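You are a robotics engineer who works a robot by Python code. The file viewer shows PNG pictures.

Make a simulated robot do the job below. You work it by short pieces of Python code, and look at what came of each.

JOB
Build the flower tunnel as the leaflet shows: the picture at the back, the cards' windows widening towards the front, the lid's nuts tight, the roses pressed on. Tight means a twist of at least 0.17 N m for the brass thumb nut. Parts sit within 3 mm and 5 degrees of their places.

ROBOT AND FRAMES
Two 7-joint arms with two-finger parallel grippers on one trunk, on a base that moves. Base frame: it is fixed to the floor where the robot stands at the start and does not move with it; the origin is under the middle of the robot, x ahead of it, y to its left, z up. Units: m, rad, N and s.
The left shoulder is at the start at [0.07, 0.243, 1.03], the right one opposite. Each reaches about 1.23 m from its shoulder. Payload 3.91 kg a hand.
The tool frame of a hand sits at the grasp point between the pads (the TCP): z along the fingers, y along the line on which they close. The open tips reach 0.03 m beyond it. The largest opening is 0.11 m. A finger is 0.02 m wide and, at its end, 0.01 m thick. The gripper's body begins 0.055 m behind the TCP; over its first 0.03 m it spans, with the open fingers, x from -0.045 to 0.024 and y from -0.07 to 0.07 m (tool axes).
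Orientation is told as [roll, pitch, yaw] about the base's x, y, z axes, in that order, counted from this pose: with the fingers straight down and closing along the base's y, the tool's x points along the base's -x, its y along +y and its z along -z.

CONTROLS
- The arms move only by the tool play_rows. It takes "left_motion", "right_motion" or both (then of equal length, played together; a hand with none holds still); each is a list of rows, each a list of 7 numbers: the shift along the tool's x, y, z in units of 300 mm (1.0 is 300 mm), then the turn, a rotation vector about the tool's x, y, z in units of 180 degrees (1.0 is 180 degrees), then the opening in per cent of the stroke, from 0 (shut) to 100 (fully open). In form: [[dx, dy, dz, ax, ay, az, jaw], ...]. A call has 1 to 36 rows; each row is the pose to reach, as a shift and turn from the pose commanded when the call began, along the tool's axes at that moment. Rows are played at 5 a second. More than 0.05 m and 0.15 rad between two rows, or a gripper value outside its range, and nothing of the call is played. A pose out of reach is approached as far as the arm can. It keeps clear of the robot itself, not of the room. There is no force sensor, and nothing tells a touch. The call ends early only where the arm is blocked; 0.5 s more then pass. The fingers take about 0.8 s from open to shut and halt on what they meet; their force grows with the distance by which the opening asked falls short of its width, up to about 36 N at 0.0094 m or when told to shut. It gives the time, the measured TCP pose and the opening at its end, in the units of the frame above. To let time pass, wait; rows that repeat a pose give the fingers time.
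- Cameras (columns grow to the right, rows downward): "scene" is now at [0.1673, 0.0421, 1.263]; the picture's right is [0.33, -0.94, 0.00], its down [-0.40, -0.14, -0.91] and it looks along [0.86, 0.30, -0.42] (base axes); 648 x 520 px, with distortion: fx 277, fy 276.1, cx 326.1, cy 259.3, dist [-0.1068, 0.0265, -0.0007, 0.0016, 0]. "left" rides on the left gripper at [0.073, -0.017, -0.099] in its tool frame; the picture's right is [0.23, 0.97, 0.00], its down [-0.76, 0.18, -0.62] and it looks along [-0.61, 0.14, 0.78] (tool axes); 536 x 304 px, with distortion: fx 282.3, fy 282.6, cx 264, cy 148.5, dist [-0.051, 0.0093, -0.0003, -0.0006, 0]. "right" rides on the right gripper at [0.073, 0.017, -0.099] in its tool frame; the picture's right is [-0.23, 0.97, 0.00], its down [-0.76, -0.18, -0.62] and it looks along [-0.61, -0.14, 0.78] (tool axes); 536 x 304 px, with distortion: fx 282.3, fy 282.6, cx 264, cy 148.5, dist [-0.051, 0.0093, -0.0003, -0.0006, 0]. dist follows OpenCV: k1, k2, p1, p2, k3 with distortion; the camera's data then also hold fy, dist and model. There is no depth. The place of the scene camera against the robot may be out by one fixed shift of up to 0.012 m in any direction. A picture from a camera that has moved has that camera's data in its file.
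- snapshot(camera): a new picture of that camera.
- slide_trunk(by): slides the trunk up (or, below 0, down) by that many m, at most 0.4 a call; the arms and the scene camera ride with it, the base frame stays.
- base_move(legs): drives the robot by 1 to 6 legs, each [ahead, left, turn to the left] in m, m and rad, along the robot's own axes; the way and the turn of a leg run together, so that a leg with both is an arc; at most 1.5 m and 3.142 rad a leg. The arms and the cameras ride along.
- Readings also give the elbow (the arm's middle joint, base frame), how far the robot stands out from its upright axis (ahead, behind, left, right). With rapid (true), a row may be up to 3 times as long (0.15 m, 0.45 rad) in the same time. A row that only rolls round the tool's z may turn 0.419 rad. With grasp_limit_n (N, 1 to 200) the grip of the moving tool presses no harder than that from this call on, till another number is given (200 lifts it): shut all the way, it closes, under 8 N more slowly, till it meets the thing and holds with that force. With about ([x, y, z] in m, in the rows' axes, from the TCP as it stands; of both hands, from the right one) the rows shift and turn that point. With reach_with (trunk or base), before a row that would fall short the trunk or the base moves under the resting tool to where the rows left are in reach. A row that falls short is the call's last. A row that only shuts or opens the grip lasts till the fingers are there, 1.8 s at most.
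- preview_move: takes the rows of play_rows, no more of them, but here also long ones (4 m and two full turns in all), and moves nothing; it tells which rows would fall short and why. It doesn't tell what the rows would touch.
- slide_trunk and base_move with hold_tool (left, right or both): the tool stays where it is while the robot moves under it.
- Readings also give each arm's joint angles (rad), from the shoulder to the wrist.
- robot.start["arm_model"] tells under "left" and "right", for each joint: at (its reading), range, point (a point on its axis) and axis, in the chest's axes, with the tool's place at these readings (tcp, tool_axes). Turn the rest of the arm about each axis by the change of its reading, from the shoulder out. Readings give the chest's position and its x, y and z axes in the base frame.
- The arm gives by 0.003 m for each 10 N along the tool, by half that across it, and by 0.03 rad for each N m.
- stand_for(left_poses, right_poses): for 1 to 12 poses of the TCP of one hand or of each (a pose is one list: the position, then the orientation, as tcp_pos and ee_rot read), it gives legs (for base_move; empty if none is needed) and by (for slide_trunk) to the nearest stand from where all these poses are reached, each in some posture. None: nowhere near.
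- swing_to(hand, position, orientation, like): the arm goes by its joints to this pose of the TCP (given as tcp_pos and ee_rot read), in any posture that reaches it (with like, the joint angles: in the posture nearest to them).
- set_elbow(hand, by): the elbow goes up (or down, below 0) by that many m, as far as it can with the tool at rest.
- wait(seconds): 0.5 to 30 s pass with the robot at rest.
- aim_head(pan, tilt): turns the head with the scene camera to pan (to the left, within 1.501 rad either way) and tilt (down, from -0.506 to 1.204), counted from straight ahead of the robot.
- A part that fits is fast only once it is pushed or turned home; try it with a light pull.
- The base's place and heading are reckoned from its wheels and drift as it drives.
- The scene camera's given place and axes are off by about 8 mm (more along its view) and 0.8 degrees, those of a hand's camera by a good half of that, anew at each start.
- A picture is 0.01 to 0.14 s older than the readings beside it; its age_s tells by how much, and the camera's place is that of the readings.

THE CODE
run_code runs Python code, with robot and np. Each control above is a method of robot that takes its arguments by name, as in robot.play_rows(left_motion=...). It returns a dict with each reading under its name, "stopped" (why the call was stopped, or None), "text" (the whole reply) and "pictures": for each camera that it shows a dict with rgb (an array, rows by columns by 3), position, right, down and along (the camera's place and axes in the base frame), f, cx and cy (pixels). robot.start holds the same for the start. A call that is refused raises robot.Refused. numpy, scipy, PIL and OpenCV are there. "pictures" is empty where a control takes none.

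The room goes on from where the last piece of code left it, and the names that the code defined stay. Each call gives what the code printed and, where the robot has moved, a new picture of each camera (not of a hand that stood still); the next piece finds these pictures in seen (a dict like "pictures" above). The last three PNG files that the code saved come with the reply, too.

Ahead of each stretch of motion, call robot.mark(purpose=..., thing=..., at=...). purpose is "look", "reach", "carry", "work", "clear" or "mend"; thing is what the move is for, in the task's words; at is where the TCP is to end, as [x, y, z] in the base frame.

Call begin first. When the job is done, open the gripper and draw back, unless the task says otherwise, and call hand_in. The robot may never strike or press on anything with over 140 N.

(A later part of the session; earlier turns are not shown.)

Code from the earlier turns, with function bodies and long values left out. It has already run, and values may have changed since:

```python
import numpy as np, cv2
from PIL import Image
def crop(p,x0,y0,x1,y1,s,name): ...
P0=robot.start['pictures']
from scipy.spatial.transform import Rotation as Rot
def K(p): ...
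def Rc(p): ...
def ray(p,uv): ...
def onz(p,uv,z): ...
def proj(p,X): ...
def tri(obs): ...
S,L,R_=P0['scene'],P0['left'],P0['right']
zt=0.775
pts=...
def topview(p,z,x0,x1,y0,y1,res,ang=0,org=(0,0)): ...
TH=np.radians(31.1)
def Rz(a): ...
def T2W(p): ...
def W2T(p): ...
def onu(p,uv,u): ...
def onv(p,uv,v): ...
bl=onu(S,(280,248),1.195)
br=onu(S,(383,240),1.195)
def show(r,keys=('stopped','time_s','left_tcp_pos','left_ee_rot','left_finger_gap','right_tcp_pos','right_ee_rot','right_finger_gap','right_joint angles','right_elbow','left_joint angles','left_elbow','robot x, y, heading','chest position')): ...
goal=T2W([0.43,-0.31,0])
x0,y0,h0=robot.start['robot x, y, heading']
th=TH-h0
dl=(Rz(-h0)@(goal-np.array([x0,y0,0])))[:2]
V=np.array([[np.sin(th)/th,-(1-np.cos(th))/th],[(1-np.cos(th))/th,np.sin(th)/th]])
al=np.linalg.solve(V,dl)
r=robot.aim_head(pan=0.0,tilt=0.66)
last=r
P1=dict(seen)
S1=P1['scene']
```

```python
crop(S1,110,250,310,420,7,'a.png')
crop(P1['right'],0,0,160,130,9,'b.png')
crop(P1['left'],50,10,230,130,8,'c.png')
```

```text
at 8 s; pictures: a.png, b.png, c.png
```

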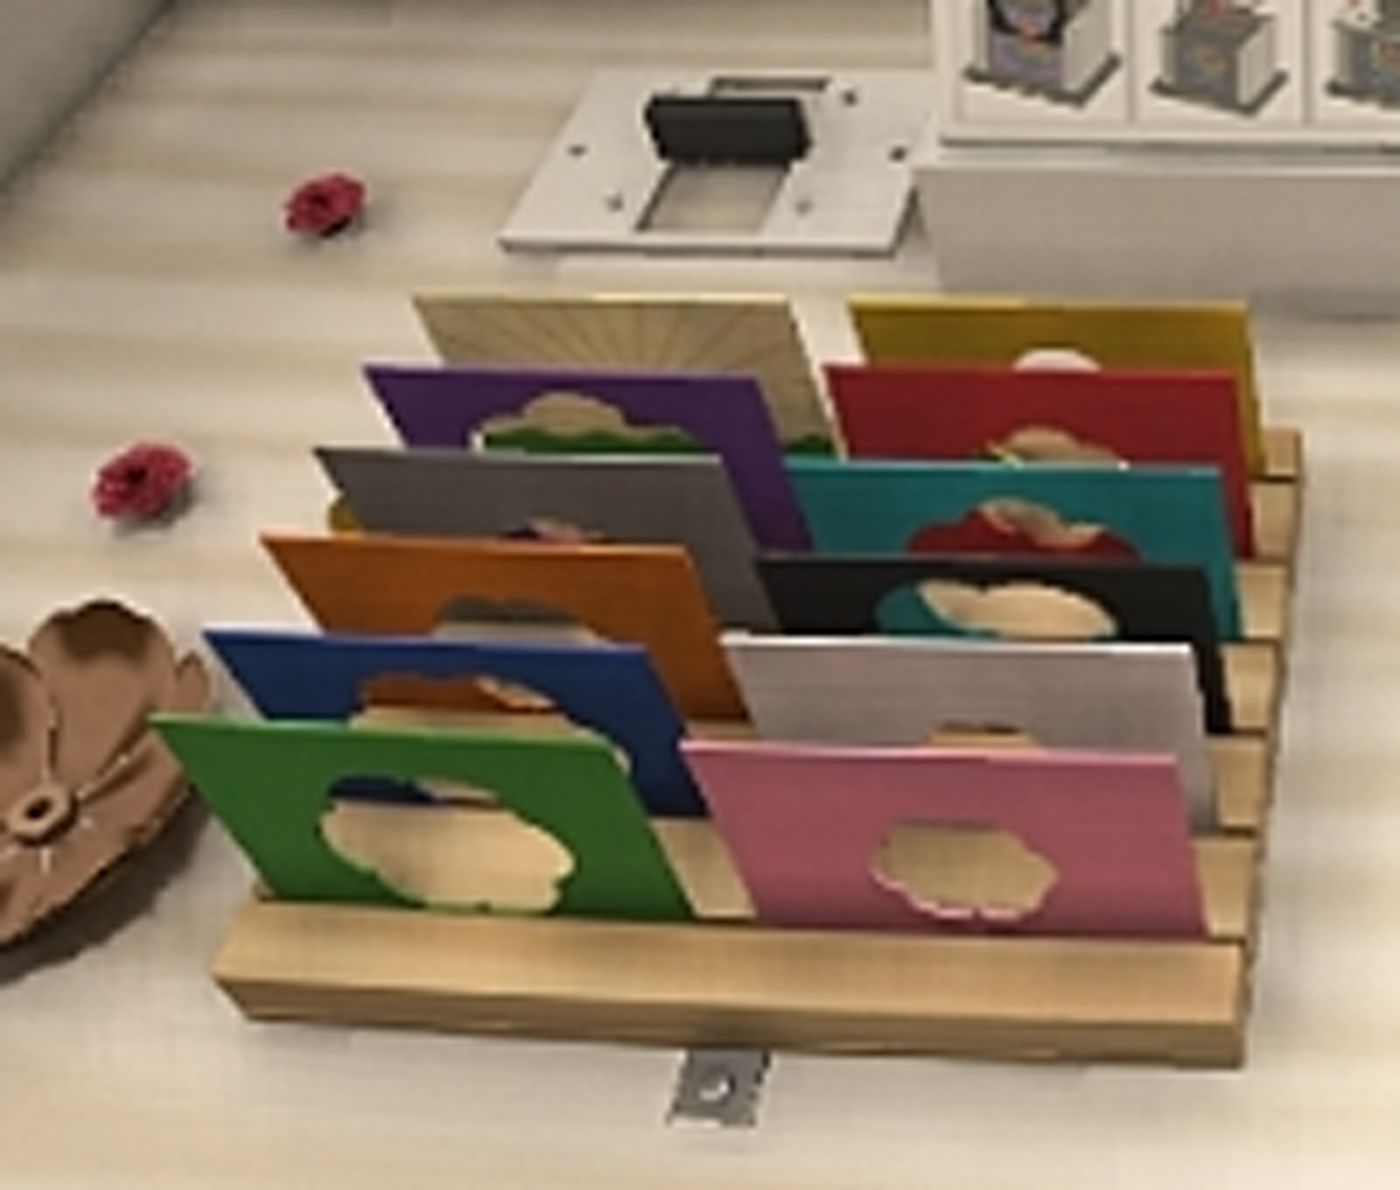

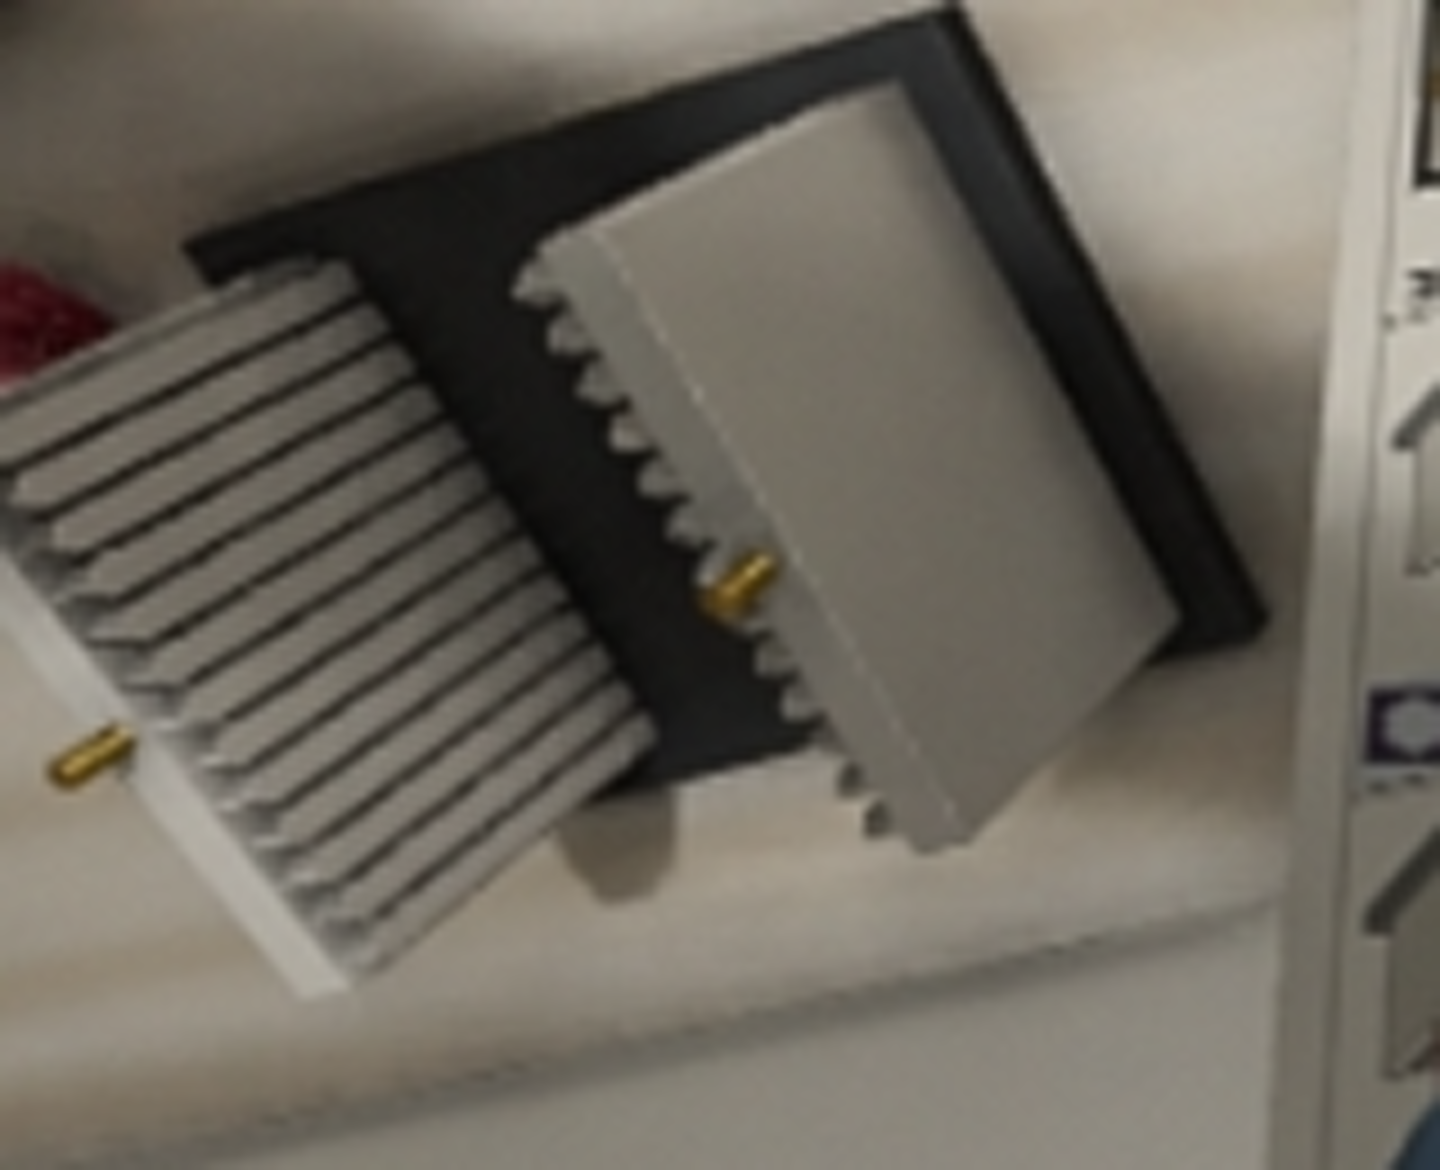

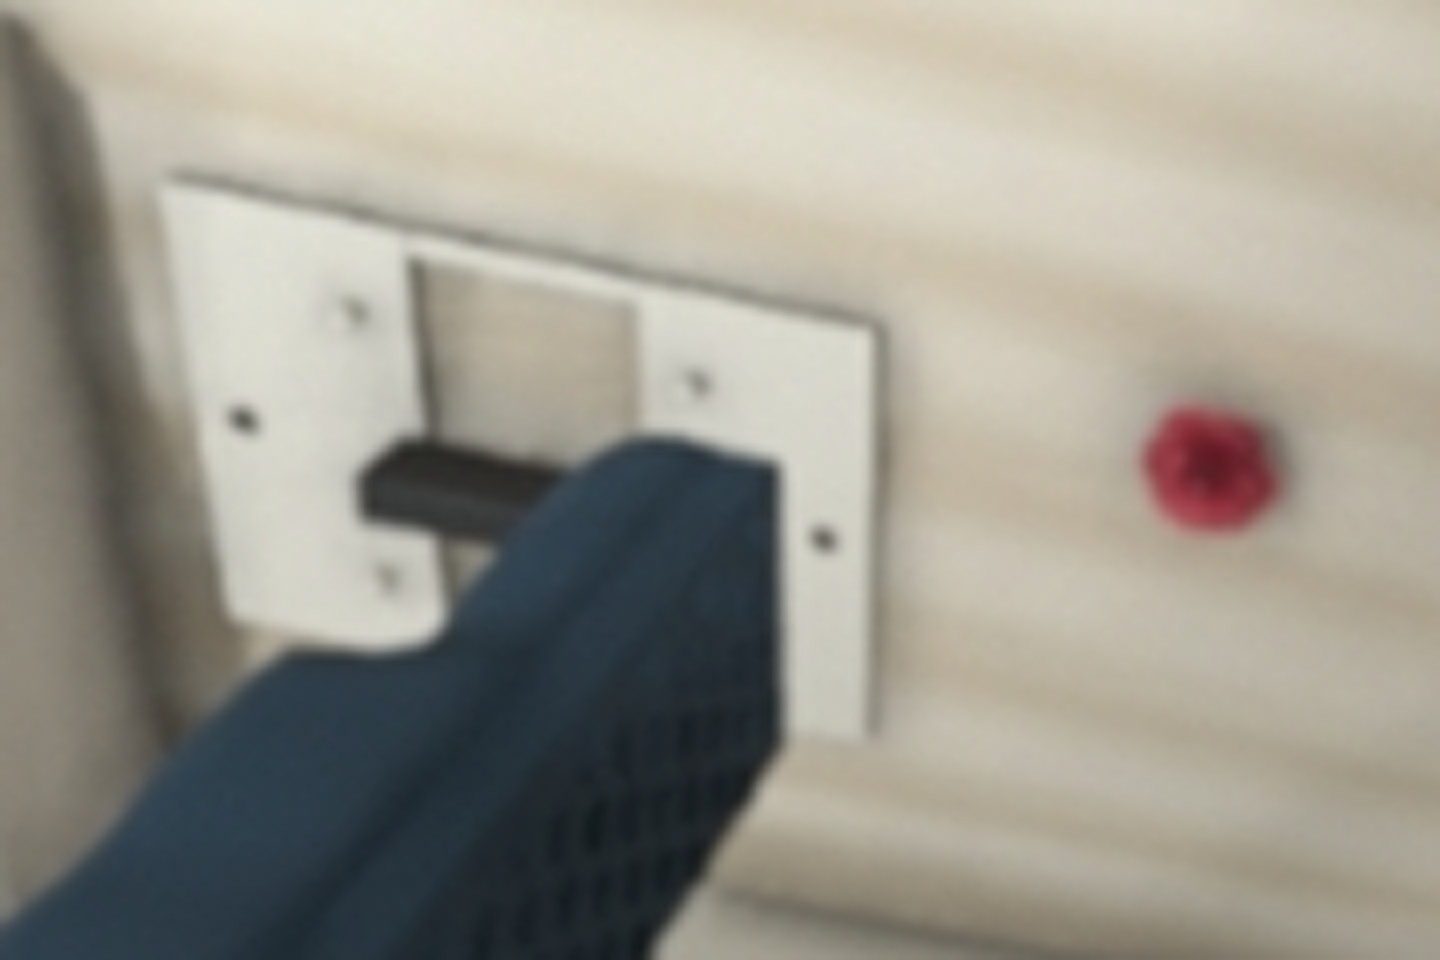

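```python
R0=np.diag([-1.,1,-1])
def rpy2R(r): return Rot.from_euler('xyz',r).as_matrix()@R0
def R2rpy(R): return Rot.from_matrix(R@R0.T).as_euler('xyz')
for rd,P in ((robot.start,P0),(last,P1),(last,last['pictures'])):
    for h in ('left','right'):
        if h not in P: continue
        Rt=rpy2R(rd[h+'_ee_rot']);t=np.array(rd[h+'_tcp_pos'])
        print(h,Rt.T@(P[h]['position']-t),Rot.from_matrix(Rt.T@Rc(P[h])).as_rotvec(),P[h]['position'],t)
print(last['right_tcp_pos'],last['right_ee_rot'],type(last['right_tcp_pos']))
s=robot.snapshot(camera='right');print(s['text']);print(s.keys());print(s['pictures']['right']['position'])
s=robot.snapshot(camera='right');print(s['pictures']['right']['position'])
R1=P1['right'];L1=P1['left']
def c2(x0,y0,s): return lambda x,y:((x+0.5)/s-0.5+x0,(y+0.5)/s-0.5+y0)
a=c2(415,220,8);b=c2(0,0,9)
for n,(u,v) in {'studL':(a(285,155),b(722,605)),'studR':(a(684,162),b(60,772)),'baseFLtop':(a(190,572),b(945,8)),'baseFRtop':(a(692,563),b(185,245)),'baseBL':(a(85,333),b(1258,635)),'wallL_FO':(a(315,300),b(590,228)),'wallL_BO':(a(200,112),b(965,845)),'wallR_BO':(a(603,113),b(305,997))}.items():
    X,e=tri([(S1,u),(R1,v)]);print(n,W2T(X),np.round(e,4))
```

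```text
left [ 0.0733 -0.0194 -0.0986] [-0.5672 -0.4532  1.2867] [0.5233 0.5895 1.2455] [0.5965 0.6089 1.1468]
right [ 0.0747  0.0169 -0.0991] [-0.4776 -0.6032  1.7246] [0.7068 0.0011 1.2457] [ 0.7814 -0.0159  1.1465]
left [ 0.0735 -0.0179 -0.1   ] [-0.5675 -0.4496  1.2877] [0.6551 0.7351 1.3467] [0.7085 0.7885 1.2466]
right [ 0.074   0.0163 -0.0993] [-0.4773 -0.6045  1.722 ] [1.1206 0.3283 1.3454] [1.1922 0.3526 1.246 ]
[1.1922, 0.3526, 1.246] [-0.001, 0.002, 0.546] <class 'list'>
taken
dict_keys(['stopped', 'text', 'taken', 'pictures'])
[1.1206 0.3283 1.3454]
[1.1206 0.3283 1.3454]
studL [ 1.2357 -0.6444  0.9027] [0.005 0.005]
studR [ 1.2335 -0.7958  0.9032] [0.0044 0.0044]
baseFLtop [ 1.1632 -0.6219  0.7661] [0.0046 0.0046]
baseFRtop [ 1.1633 -0.818   0.7681] [0.0052 0.0052]
baseBL [ 1.3066 -0.6227  0.7656] [0.0036 0.0036]
wallL_FO [ 1.1722 -0.6375  0.8862] [0.0046 0.0046]
wallL_BO [ 1.2985 -0.6403  0.8813] [0.0034 0.0034]
wallR_BO [ 1.2956 -0.8019  0.8849] [0.0035 0.0035]
at 8 s; pictures: none, as the robot has not moved
```

```python
a=c2(110,250,7)
cardpx={'picture':((413,298),(787,298)),'purple':((363,368),(755,375)),'dgrey':((313,450),(720,456)),'orange':((262,537),(682,548)),'blue':((203,633),(645,646)),'green':((148,716),(603,738)),
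'yellow':((848,300),(1245,302)),'red':((823,366),(1233,374)),'teal':((785,458),(1220,467)),'black':((755,556),(1203,567)),'lgrey':((722,636),(1188,648)),'pink':((680,744),(1175,757))}
a0=c2(160,220,5)
print(W2T(tri([(S1,a(148,716)),(S,a0(367,293))])[0]),W2T(tri([(S1,a(1175,757)),(S,a0(854,250))])[0]))
for k,(l,r_) in cardpx.items():
    A=W2T(onz(S1,a(*l),0.878));B=W2T(onz(S1,a(*r_),0.878));print(k,(A+B)/2,np.linalg.norm(A-B),np.degrees(np.arctan2(A[0]-B[0],A[1]-B[1])))
for uv in (b(200,1150),b(700,1030),b(1250,905)): print('wall',W2T(onz(R1,uv,0.757)))
print('wall scene',W2T(onz(S1,(480,251),0.757)),W2T(onz(S1,(555,252),0.757)))

from scipy.spatial.transform import Slerp
def RT(yaw_deg,tilt=None):
    R=Rz(TH+np.radians(yaw_deg))@R0
    return R
CMD={'right':[np.array([1.1923,0.3524,1.2463]),rpy2R([0,0,0.547]),100.],'left':[np.array([0.7086,0.7883,1.2467]),rpy2R([0,0,0.548]),100.]}
LOG=[];VIEWS={}
def rows_from(h,poses):
    p0,Rr,_=CMD[h];rows=[]
    for p,R,j in poses:
        rows.append([float(x) for x in np.r_[Rr.T@(p-p0)/0.3,Rot.from_matrix(Rr.T@R).as_rotvec()/np.pi,j]])
    return rows
def path(h,wps,R=None,jaw=None,step=0.044,astep=0.13,blend=0.05,rspan=(0,1),jspan=(0,1),ramp=2.5,start=None,nmin=2):
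    """wps: table-frame points. rounded polyline, eased speed; rotation and jaw change on the way"""
    p0,Ra,j0=start if start is not None else CMD[h]
    Rb=Ra if R is None else R; j1=j0 if jaw is None else jaw
    P=[p0]+[T2W(w) for w in wps]
    pts=[P[0]]
    bl=blend if isinstance(blend,(list,tuple)) else [blend]*len(P)
    for i in range(1,len(P)-1):
        u=P[i-1]-P[i];v=P[i+1]-P[i];lu=np.linalg.norm(u);lv=np.linalg.norm(v)
        ru=min(bl[i-1],lu*(0.5 if i>1 else 0.95));rv=min(bl[i-1],lv*(0.5 if i<len(P)-2 else 0.95))
        A=P[i]+u/max(lu,1e-9)*ru;B=P[i]+v/max(lv,1e-9)*rv
        for t in np.linspace(0,1,16): pts.append((1-t)**2*A+2*t*(1-t)*P[i]+t*t*B)
    pts.append(P[-1]);pts=np.array(pts)
    s=np.r_[0,np.cumsum(np.linalg.norm(np.diff(pts,axis=0),axis=1))];Ltot=s[-1]
    rv=Rot.from_matrix(Ra.T@Rb).as_rotvec();ang=np.linalg.norm(rv)
    need=max(Ltot/step,ang/astep/(rspan[1]-rspan[0]),1e-6)
    n=nmin
    while True:
        k=np.arange(n)+0.5
        w=np.minimum(1,np.minimum(k/ramp,(n-k)/ramp))
        if w.sum()/w.max()>=need: break
        n+=1
    f=np.cumsum(w)/w.sum()
    out=[]
    for fi in f:
        p=np.array([np.interp(fi*Ltot,s,pts[:,c]) for c in range(3)]) if Ltot>1e-9 else P[-1]
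        fr=np.clip((fi-rspan[0])/(rspan[1]-rspan[0]),0,1);fj=np.clip((fi-jspan[0])/(jspan[1]-jspan[0]),0,1)
        out.append((p,Ra@Rot.from_rotvec(rv*fr).as_matrix(),float(j0+(j1-j0)*fj)))
    return out
def play(h,poses,quiet=False,**kw):
    global last
    r=robot.play_rows(**{h+'_motion':rows_from(h,poses)},**kw);last=r
    CMD[h]=[poses[-1][0].copy(),poses[-1][1].copy(),poses[-1][2]]
    tp=np.array(r[h+'_tcp_pos']);Rm=rpy2R(r[h+'_ee_rot'])
    dp=W2T(tp-CMD[h][0]);dr=W2T(Rot.from_matrix(Rm@CMD[h][1].T).as_rotvec())
    r['cmd']=[CMD[h][0].copy(),CMD[h][1].copy()];r['hand']=h;r['dp']=dp;r['dr']=dr
    LOG.append((h,CMD[h][0].copy(),CMD[h][1].copy(),tp,Rm,r[h+'_finger_gap']))
    if not quiet or r['stopped']: print(f"t={r['time_s']} n={len(poses)} stop={r['stopped']} cmd={W2T(CMD[h][0])} err(mm)={np.round(dp*1e3,1)} rot(mrad)={np.round(dr*1e3,1)} gap={r[h+'_finger_gap']} elbow={np.round(W2T(r[h+'_elbow']),2)} q={r[h+'_joint angles']} chestz={r['chest position'][2]}")
    return r
def prev(h,poses):
    r=robot.preview_move(**{h+'_motion':rows_from(h,poses)});print(r['text']);return r
def mark(purpose,thing,at): robot.mark(purpose=purpose,thing=thing,at=[float(round(x,4)) for x in T2W(at)])
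def grab(name,cam,h='right'):
    p=dict(robot.snapshot(camera=cam)['pictures'][cam]);p['cmd']=[CMD[h][0].copy(),CMD[h][1].copy()];p['tcp']=np.array(last[h+'_tcp_pos']);p['Rt']=rpy2R(last[h+'_ee_rot']);VIEWS[name]=p;return p
ps=path('right',[[1.07,-0.02,1.06]],R=RT(-90),jaw=60);print(len(ps));prev('right',ps)
```

```text
[0.855  0.0659 0.9044] [ 0.8597 -0.208   0.8993]
picture [1.0416 0.0184 0.878 ] 0.13289931815920686 -1.5768130330873376
purple [1.0074 0.0198 0.878 ] 0.13534005186388687 -0.5343204556621514
dgrey [0.9723 0.0202 0.878 ] 0.1347971834190985 -1.1147176773671794
orange [0.9369 0.0201 0.878 ] 0.1340969305067205 -0.7066391122991283
blue [0.9017 0.02   0.878 ] 0.13531364094905662 -0.9027944091904507
green [0.8723 0.0217 0.878 ] 0.1354510682908445 -0.09163765634147729
yellow [ 1.0439 -0.1369  0.878 ] 0.13490952546191864 -0.7164669973702704
red [ 1.0123 -0.1367  0.878 ] 0.1347666609400695 0.2380980767469482
teal [ 0.9734 -0.1364  0.878 ] 0.1364342574339884 0.06561066071057857
black [ 0.9355 -0.1372  0.878 ] 0.13405674523971636 0.06972656574339048
lgrey [ 0.9072 -0.1363  0.878 ] 0.13446086960291895 -0.07726923753130975
pink [ 0.8719 -0.1364  0.878 ] 0.13624694962596967 -0.3319782379447121
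wall [ 1.3772 -1.0038  0.757 ]
wall [ 1.3762 -0.8315  0.757 ]
wall [ 1.3765 -0.6617  0.757 ]
wall scene [ 1.3815 -0.8558  0.757 ] [ 1.3797 -1.1578  0.757 ]
15
every row is in reach
at 8 s; pictures: scene
```

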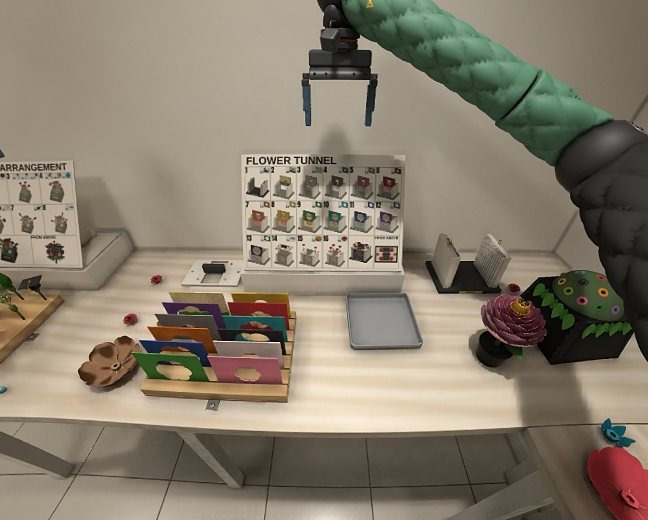

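```python
mark('reach','picture card',[1.04,0.02,0.89])
ps=path('right',[[1.04,0.02,1.06]],R=RT(-90),jaw=60)
r=play('right',ps)
V1=grab('rack1','right');crop(V1,0,0,536,304,3,'a.png')
print(W2T(V1['position']))
```

```text
t=12.5 n=15 stop=None cmd=[1.04 0.02 1.06] err(mm)=[-1.5 -2.   0.7] rot(mrad)=[-1.  3.  1.] gap=0.0663 elbow=[ 1.   -0.49  1.29] q=[1.887, -0.03, -1.655, 1.59, -1.26, 1.473, 0.024] chestz=1.1285
[1.0544 0.092  1.1593]
at 13 s; pictures: scene, right, a.png
```

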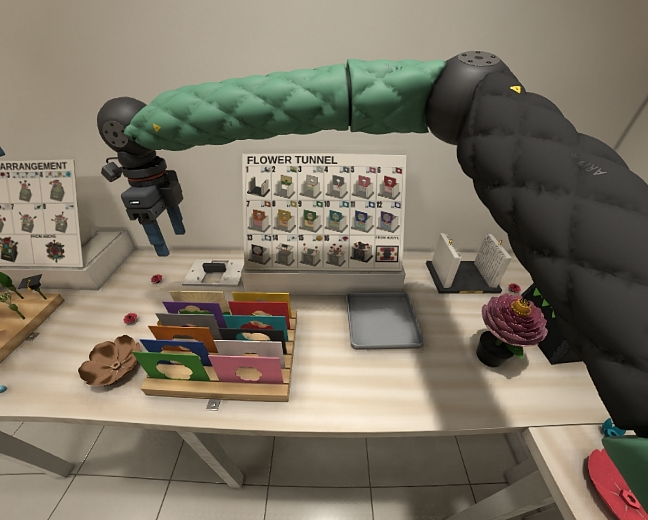

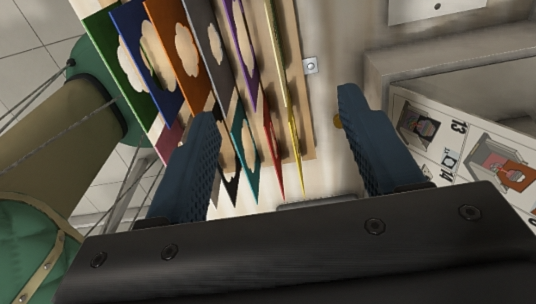

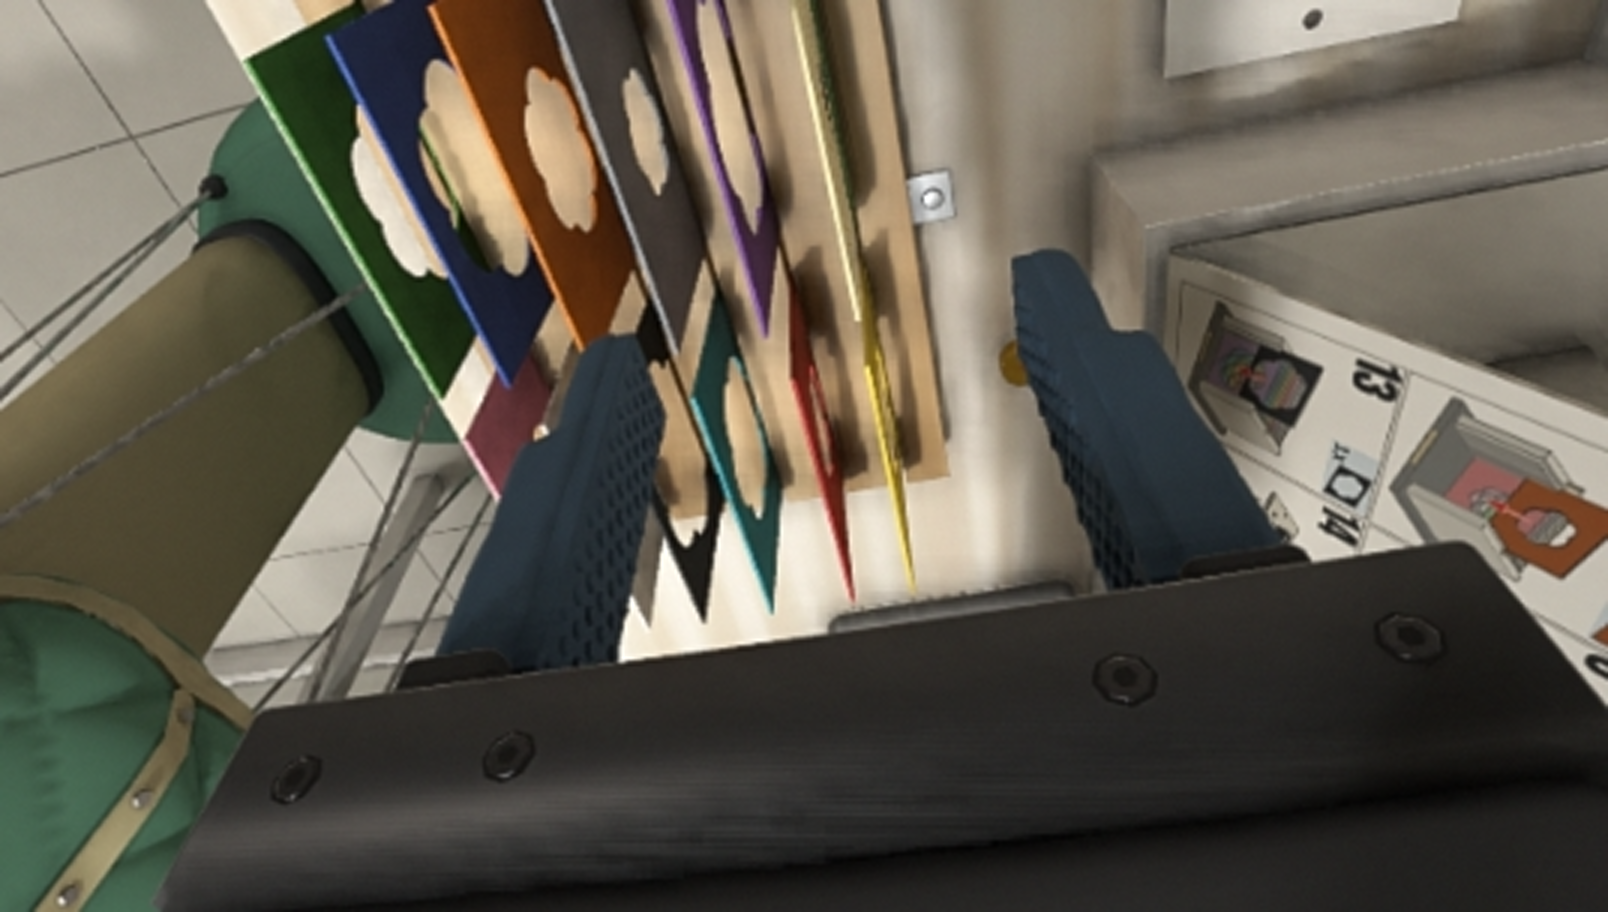

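```python
CAMT={'right':[np.array([0.0733,0.0166,-0.0992]),Rot.from_rotvec([-0.4775,-0.604,1.7233]).as_matrix()],'left':[np.array([0.0733,-0.0175,-0.0992]),Rot.from_rotvec([-0.5673,-0.451,1.287]).as_matrix()]}
print(V1['Rt'].T@(V1['position']-V1['tcp']),Rot.from_matrix(V1['Rt'].T@Rc(V1)).as_rotvec())
print(V1['cmd'][1].T@(V1['position']-V1['cmd'][0]),Rot.from_matrix(V1['cmd'][1].T@Rc(V1)).as_rotvec())
def mkcam(p,pos,R):
    q=dict(p);q['position']=np.array(pos);q['right'],q['down'],q['along']=R[:,0],R[:,1],R[:,2];return q
def toolcam(p,h='right'): return mkcam(p,*CAMT[h])
def draw(p,x0,y0,x1,y1,s,name,pts=(),lines=(),grid=0,gain=1.0):
    c=cv2.resize(p['rgb'][y0:y1,x0:x1],None,fx=s,fy=s,interpolation=cv2.INTER_CUBIC)
    if gain!=1: c=(255*(c/255.)**(1/gain)).astype(np.uint8)
    c=np.ascontiguousarray(c)
    f=lambda uv:(int(round(((uv[0]-x0+0.5)*s-0.5)*16)),int(round(((uv[1]-y0+0.5)*s-0.5)*16)))
    for uv in pts: cv2.circle(c,f(uv),3*16,(255,0,255),1,cv2.LINE_AA,4)
    for ln in lines:
        for i in range(len(ln)-1): cv2.line(c,f(ln[i]),f(ln[i+1]),(0,255,255),1,cv2.LINE_AA,4)
    if name: Image.fromarray(c).save(name)
    return c
def seg(p,A,B,n=8): return proj(p,np.linspace(A,B,n))
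def fingerlines(p,gap,h='right'):
    q=toolcam(p,h);ls=[]
    for sg in (-1,1):
        y=sg*gap/2
        ls+=[seg(q,[0.01,y,0.03],[-0.01,y,0.03]),seg(q,[0.01,y,0.03],[0.01,y,-0.03]),seg(q,[-0.01,y,0.03],[-0.01,y,-0.03]),seg(q,[0.01,y,0.03],[0.01,y+sg*0.01,0.03])]
    return ls
draw(V1,130,60,450,240,5,'a.png',lines=fingerlines(V1,0.0663),gain=1.6)
draw(R1,90,50,510,250,4,'b.png',lines=fingerlines(R1,0.11),gain=1.6)
b3=c2(0,0,3)
for n,(u,v) in {'picR':(a(787,298),b3(857,320)),'yelL':(a(848,300),b3(868,368)),'yelR':(a(1245,302),b3(914,594)),'greenL':(a(148,716),b3(245,62)),'greenR':(a(603,738),b3(441,398)),'purpR':(a(755,375),b3(766,337))}.items():
    X,e=tri([(S1,u),(V1,v)]);print(n,W2T(X),np.round(e,4))
```

```text
[ 0.0739  0.0157 -0.0987] [-0.4778 -0.6037  1.7225]
[ 0.072   0.0144 -0.0993] [-0.4768 -0.6066  1.7202]
picR [ 1.0364 -0.0587  0.8921] [0.0067 0.0067]
yelL [ 1.0365 -0.0794  0.8921] [0.007 0.007]
yelR [ 1.0372 -0.2092  0.892 ] [0.0054 0.0054]
greenL [0.8685 0.072  0.8889] [0.0081 0.0081]
greenR [ 0.8701 -0.0579  0.8895] [0.0074 0.0074]
purpR [ 1.0025 -0.0586  0.8912] [0.0069 0.0069]
at 13 s; pictures: a.png, b.png
```

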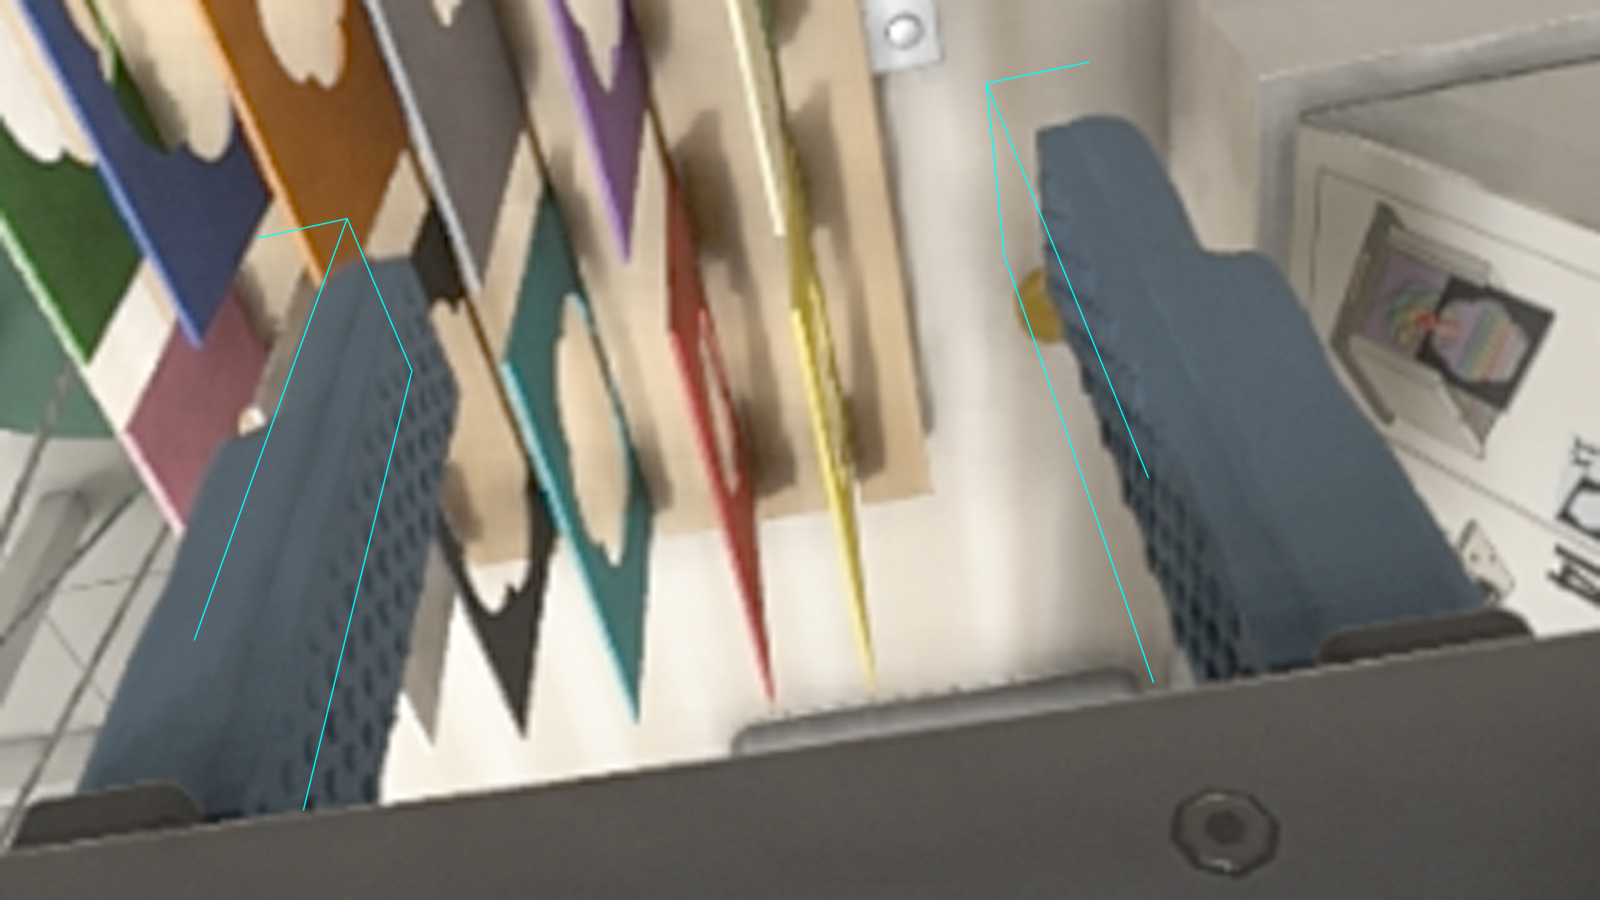

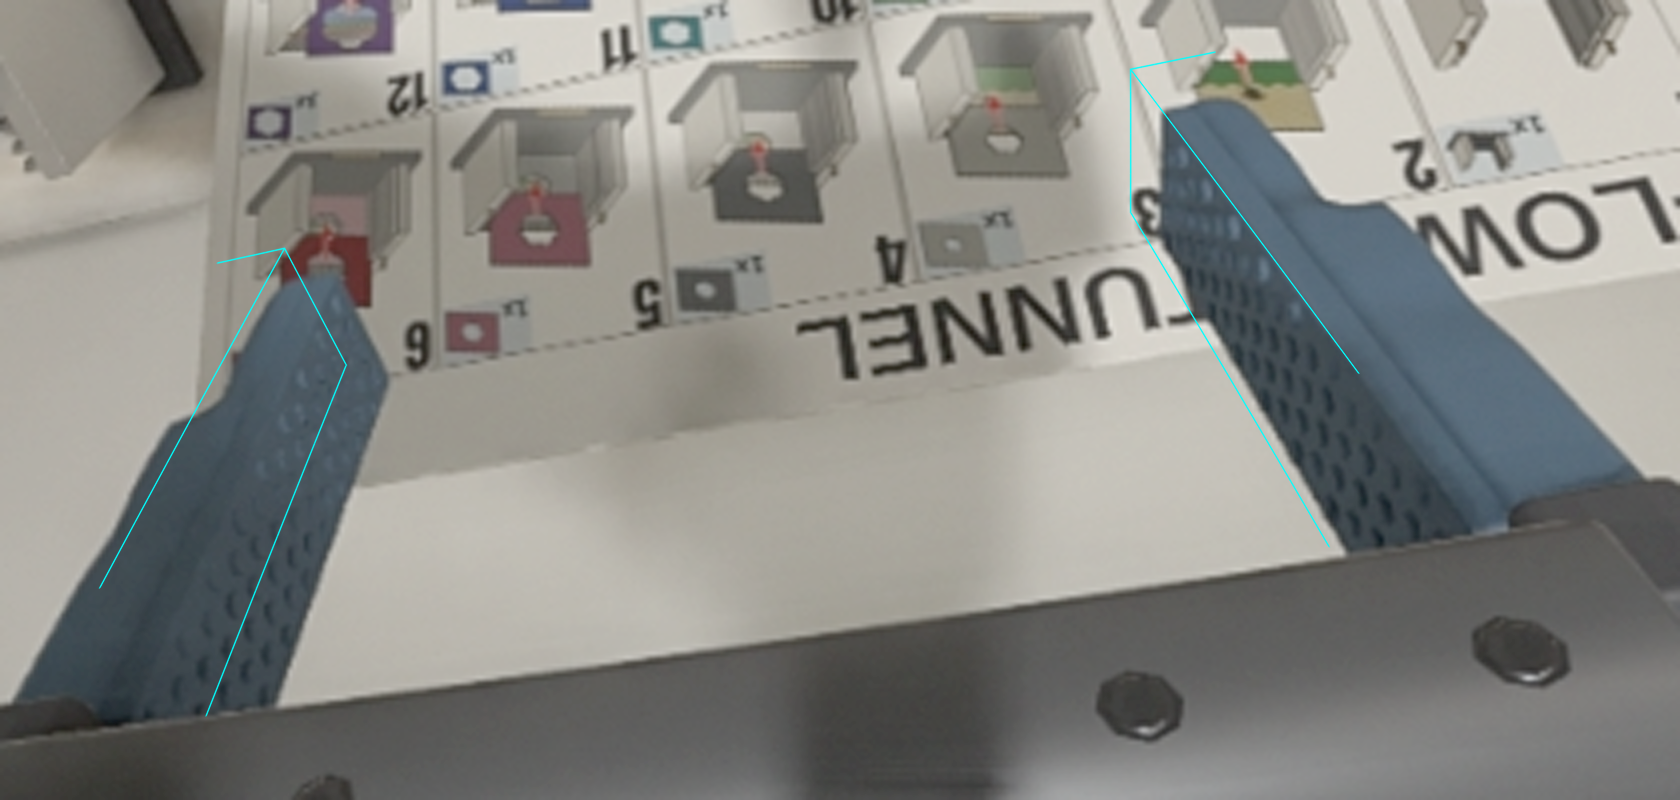

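```python
from scipy.optimize import least_squares
fa=c2(130,60,5);fb=c2(90,50,4)
FOBS=[(0.0663,-1,1,fa(411,260)),(0.0663,-1,-1,fa(459,397)),(0.0663,1,1,fa(1037,131)),(0.0663,1,-1,fa(1043,262)),
      (0.11,-1,1,fb(336,275)),(0.11,-1,-1,fb(388,379)),(0.11,1,1,fb(1164,111)),(0.11,1,-1,fb(1161,236))]
CAM0={h:[CAMT[h][0].copy(),CAMT[h][1].copy()] for h in CAMT}
def camx(x,h='right'): return CAM0[h][0]+x[:3]*1e-3, Rot.from_rotvec(x[3:6]*1e-3).as_matrix()@CAM0[h][1]
def fres(x):
    q=mkcam(V1,*camx(x));r=[]
    for g,sy,sx,uv in FOBS:
        r+=list((proj(q,[sx*x[6]*1e-3,sy*g/2,x[7]*1e-3])[0]-uv)/0.6)
    return np.r_[r,x[:3]/3,x[3:6]/5,(x[6]-9)/2,(x[7]-30)/1]
s=least_squares(fres,np.r_[np.zeros(6),9,30]);print(s.x,s.fun)
CAMT['right']=list(camx(s.x));print(CAMT['right'][0])
def wcam(p,h='right',use='tcp'):
    t,Rt=(p['tcp'],p['Rt']) if use=='tcp' else p['cmd']
    return mkcam(p,t+Rt@CAMT[h][0],Rt@CAMT[h][1])
q=wcam(V1)
for z in (0.88,0.89): print(z,W2T(onz(q,b3(857,320),z)),W2T(onz(q,b3(793,0),z)),W2T(onz(q,b3(245,62),z)),W2T(onz(q,b3(441,398),z)))
```

```text
[ 5.2493 -4.3766 -0.8984  0.2193  1.7586 -0.4676  8.8153 30.0998] [-0.6537 -0.3408  0.7107 -2.7671 -0.9619 -0.0869  1.0682  4.9763  0.203   1.5504 -0.5188 -0.3181 -0.0903 -0.777   0.1426 -2.3732  1.7498 -1.4589 -0.2995
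  0.0439  0.3517 -0.0935 -0.0924  0.0998]
[ 0.0785  0.0122 -0.1001]
0.88 [ 1.0366 -0.0668  0.88  ] [1.038  0.0463 0.88  ] [0.8642 0.0703 0.88  ] [ 0.8643 -0.0644  0.88  ]
0.89 [ 1.0371 -0.061   0.89  ] [1.0384 0.0481 0.89  ] [0.8708 0.0712 0.89  ] [ 0.8709 -0.0586  0.89  ]
at 13 s; pictures: none, as the robot has not moved
```

```python
ps=path('right',[[1.038,0.007,0.972]],jaw=20)
r=play('right',ps)
V2=grab('rack2','right');draw(V2,0,0,536,304,3,'a.png',lines=fingerlines(V2,r['right_finger_gap']),gain=1.3)
```

```text
t=13.7 n=4 stop=None cmd=[1.038 0.007 0.972] err(mm)=[-3.5 -2.7  0.4] rot(mrad)=[-5.  1.  1.] gap=0.0219 elbow=[ 1.02 -0.5   1.25] q=[1.81, -0.019, -1.74, 1.646, -1.349, 1.384, 0.058] chestz=1.1313
at 14 s; pictures: scene, right, a.png
```

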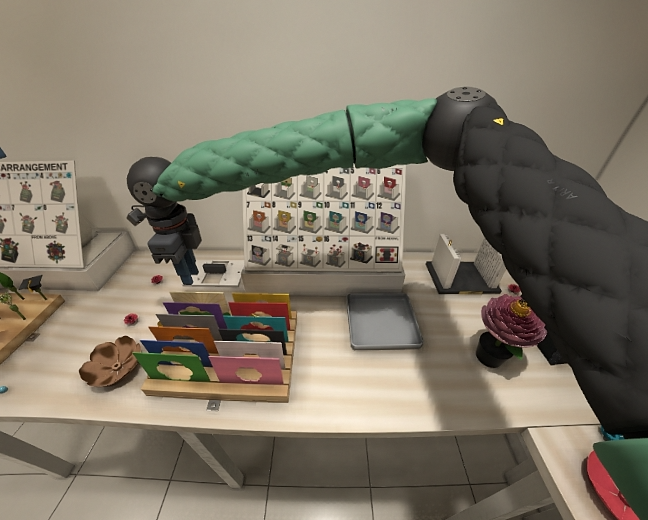

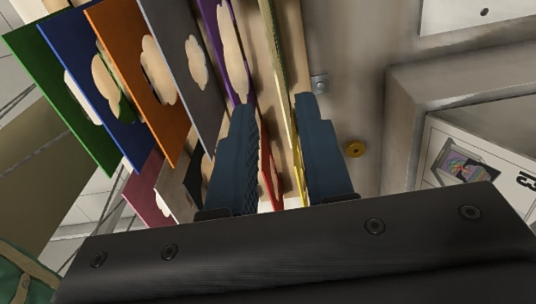

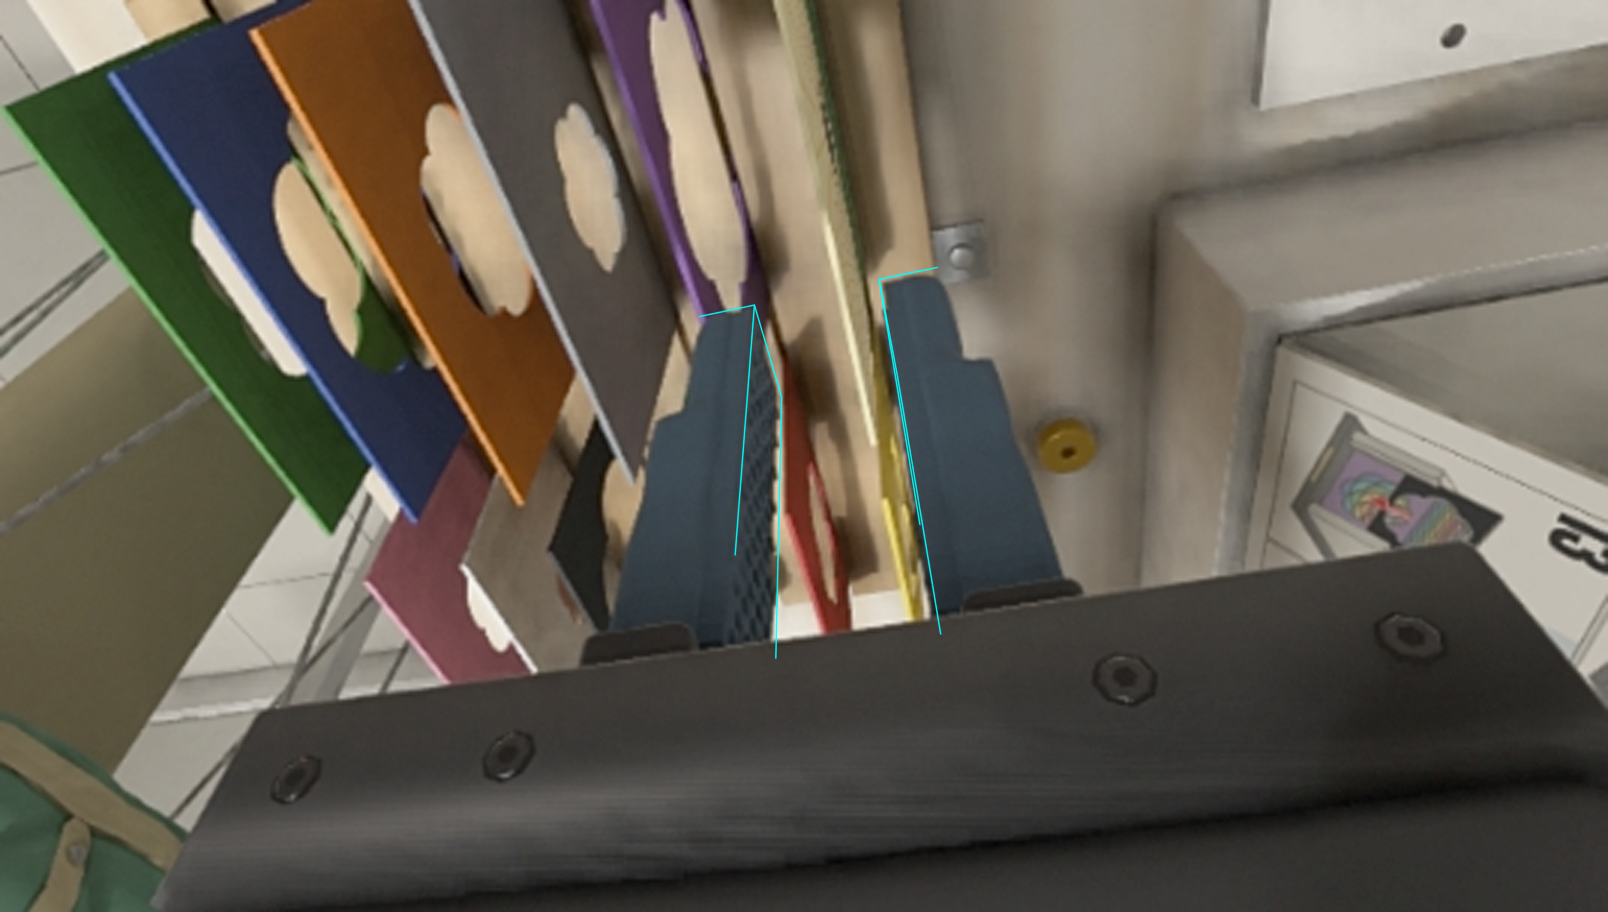

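```python
print(V2['Rt'].T@(V2['position']-V2['tcp']),Rot.from_matrix(V2['Rt'].T@Rc(V2)).as_rotvec())
corr={'greenL':(b3(245,61),b3(4,107)),'greenR':(b3(441,398),b3(331,535)),'blueL':(b3(328,38),b3(111,74)),'blueR':(b3(508,390),b3(415,522)),'orangeL':(b3(431,6),b3(253,32)),
'dgreyR':(b3(676,354),b3(633,483)),'picR':(b3(857,320),b3(874,444)),'yelL':(b3(868,368),b3(886,503)),'pinkL':(b3(466,441),b3(367,583)),'lidc':(b3(1165,78),b3(1259,109)),'lidhole':(b3(1312,18),b3(1453,36)),'screw':(b3(931,197),b3(958,255)),'leafc':(b3(1171,252),b3(1280,340))}
for use in ('tcp','cmd'):
    print(use)
    for n,(u,v) in corr.items():
        X,e=tri([(wcam(V1,use=use),u),(wcam(V2,use=use),v)]);print(' ',n,W2T(X),np.round(e[0]*1e3,2))
```

```text
[ 0.0745  0.0175 -0.0993] [-0.4779 -0.6022  1.7241]
tcp
  greenL [0.8758 0.0718 0.8974] 0.39
  greenR [ 0.8778 -0.0528  0.9003] 0.1
  blueL [0.9064 0.0718 0.9017] 0.3
  blueR [ 0.9025 -0.0565  0.8973] 0.51
  orangeL [0.941  0.0721 0.9052] 0.73
  dgreyR [ 0.9706 -0.0542  0.8999] 0.51
  picR [ 1.0368 -0.0552  0.8999] 0.81
  yelL [ 1.0369 -0.0745  0.9021] 1.07
  pinkL [ 0.8777 -0.0736  0.9006] 0.24
  lidc [ 1.1869 -0.041   0.7689] 0.88
  lidhole [ 1.245  -0.0261  0.7773] 0.94
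  screw [ 1.0756 -0.0667  0.784 ] 1.44
  leafc [ 1.1618 -0.08    0.8533] 0.82
cmd
  greenL [0.8771 0.0744 0.8948] 0.02
  greenR [ 0.8777 -0.0524  0.8958] 0.2
  blueL [0.9072 0.0743 0.8983] 0.13
  blueR [ 0.9023 -0.0565  0.8921] 0.36
  orangeL [0.9413 0.0744 0.9   ] 0.29
  dgreyR [ 0.9713 -0.0552  0.8936] 0.11
  picR [ 1.0393 -0.0553  0.8953] 0.08
  yelL [ 1.0394 -0.0746  0.8979] 0.34
  pinkL [ 0.8776 -0.0734  0.8962] 0.08
  lidc [ 1.1884 -0.0368  0.7722] 0.02
  lidhole [ 1.2454 -0.0218  0.7815] 0.11
  screw [ 1.0793 -0.0684  0.7734] 0.65
  leafc [ 1.1643 -0.077   0.8533] 0.06
at 14 s; pictures: none, as the robot has not moved
```

```python
def wcam(p,h='right',use='cmd'):
    t,Rt=(p['tcp'],p['Rt']) if use=='tcp' else p['cmd']
    return mkcam(p,t+Rt@CAMT[h][0],Rt@CAMT[h][1])
def ortho(q,z,u0,u1,v0,v1,res,gain=1.0,ticks=0.01):
    us=np.arange(u1,u0-1e-9,-res);vs=np.arange(v1,v0-1e-9,-res)
    Vv,Uu=np.meshgrid(vs,us)
    W=np.stack([Uu,Vv,np.full_like(Uu,z)],-1).reshape(-1,3)@Rz(TH).T
    Xc=(W-q['position'])@Rc(q);x=Xc[:,0]/Xc[:,2];y=Xc[:,1]/Xc[:,2];r2=x*x+y*y
    k1,k2,p1,p2,k3=q['dist'];f=1+k1*r2+k2*r2*r2
    mx=(x*f+2*p1*x*y+p2*(r2+2*x*x))*q['f']+q['cx'];my=(y*f+p1*(r2+2*y*y)+2*p2*x*y)*q['fy']+q['cy']
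    mx[(Xc[:,2]<0.01)|(r2>3.5)]=-10
    im=cv2.remap(q['rgb'],mx.reshape(Uu.shape).astype(np.float32),my.reshape(Uu.shape).astype(np.float32),cv2.INTER_CUBIC)
    if gain!=1: im=(255*(im/255.)**(1/gain)).astype(np.uint8)
    im=np.ascontiguousarray(im)
    if ticks:
        for u in np.arange(np.ceil(u0/ticks)*ticks,u1,ticks):
            r_=int(round((u1-u)/res));cv2.line(im,(0,r_),(10,r_),(0,255,255),1);cv2.putText(im,'%.3f'%u,(12,r_+4),0,0.4,(0,255,255),1)
        for v in np.arange(np.ceil(v0/ticks)*ticks,v1,ticks):
            c_=int(round((v1-v)/res));cv2.line(im,(c_,0),(c_,10),(0,255,255),1)
            if int(round(v/ticks))%2==0: cv2.putText(im,'%.2f'%v,(c_-16,22),0,0.4,(0,255,255),1)
    return im
X,e=tri([(wcam(V1),b3(948,476)),(wcam(V2),b3(948,476))]) if 0 else (None,None)
Image.fromarray(ortho(wcam(V1),0.795,0.85,1.09,-0.24,0.05,0.0002,1.3)).save('a.png')
Image.fromarray(ortho(wcam(V1),0.895,0.85,1.09,-0.22,0.085,0.0002,1.3)).save('b.png')
Image.fromarray(ortho(wcam(V2),0.895,0.85,1.09,-0.22,0.085,0.0002,1.3)).save('c.png')
```

```text
at 14 s; pictures: a.png, b.png, c.png
```

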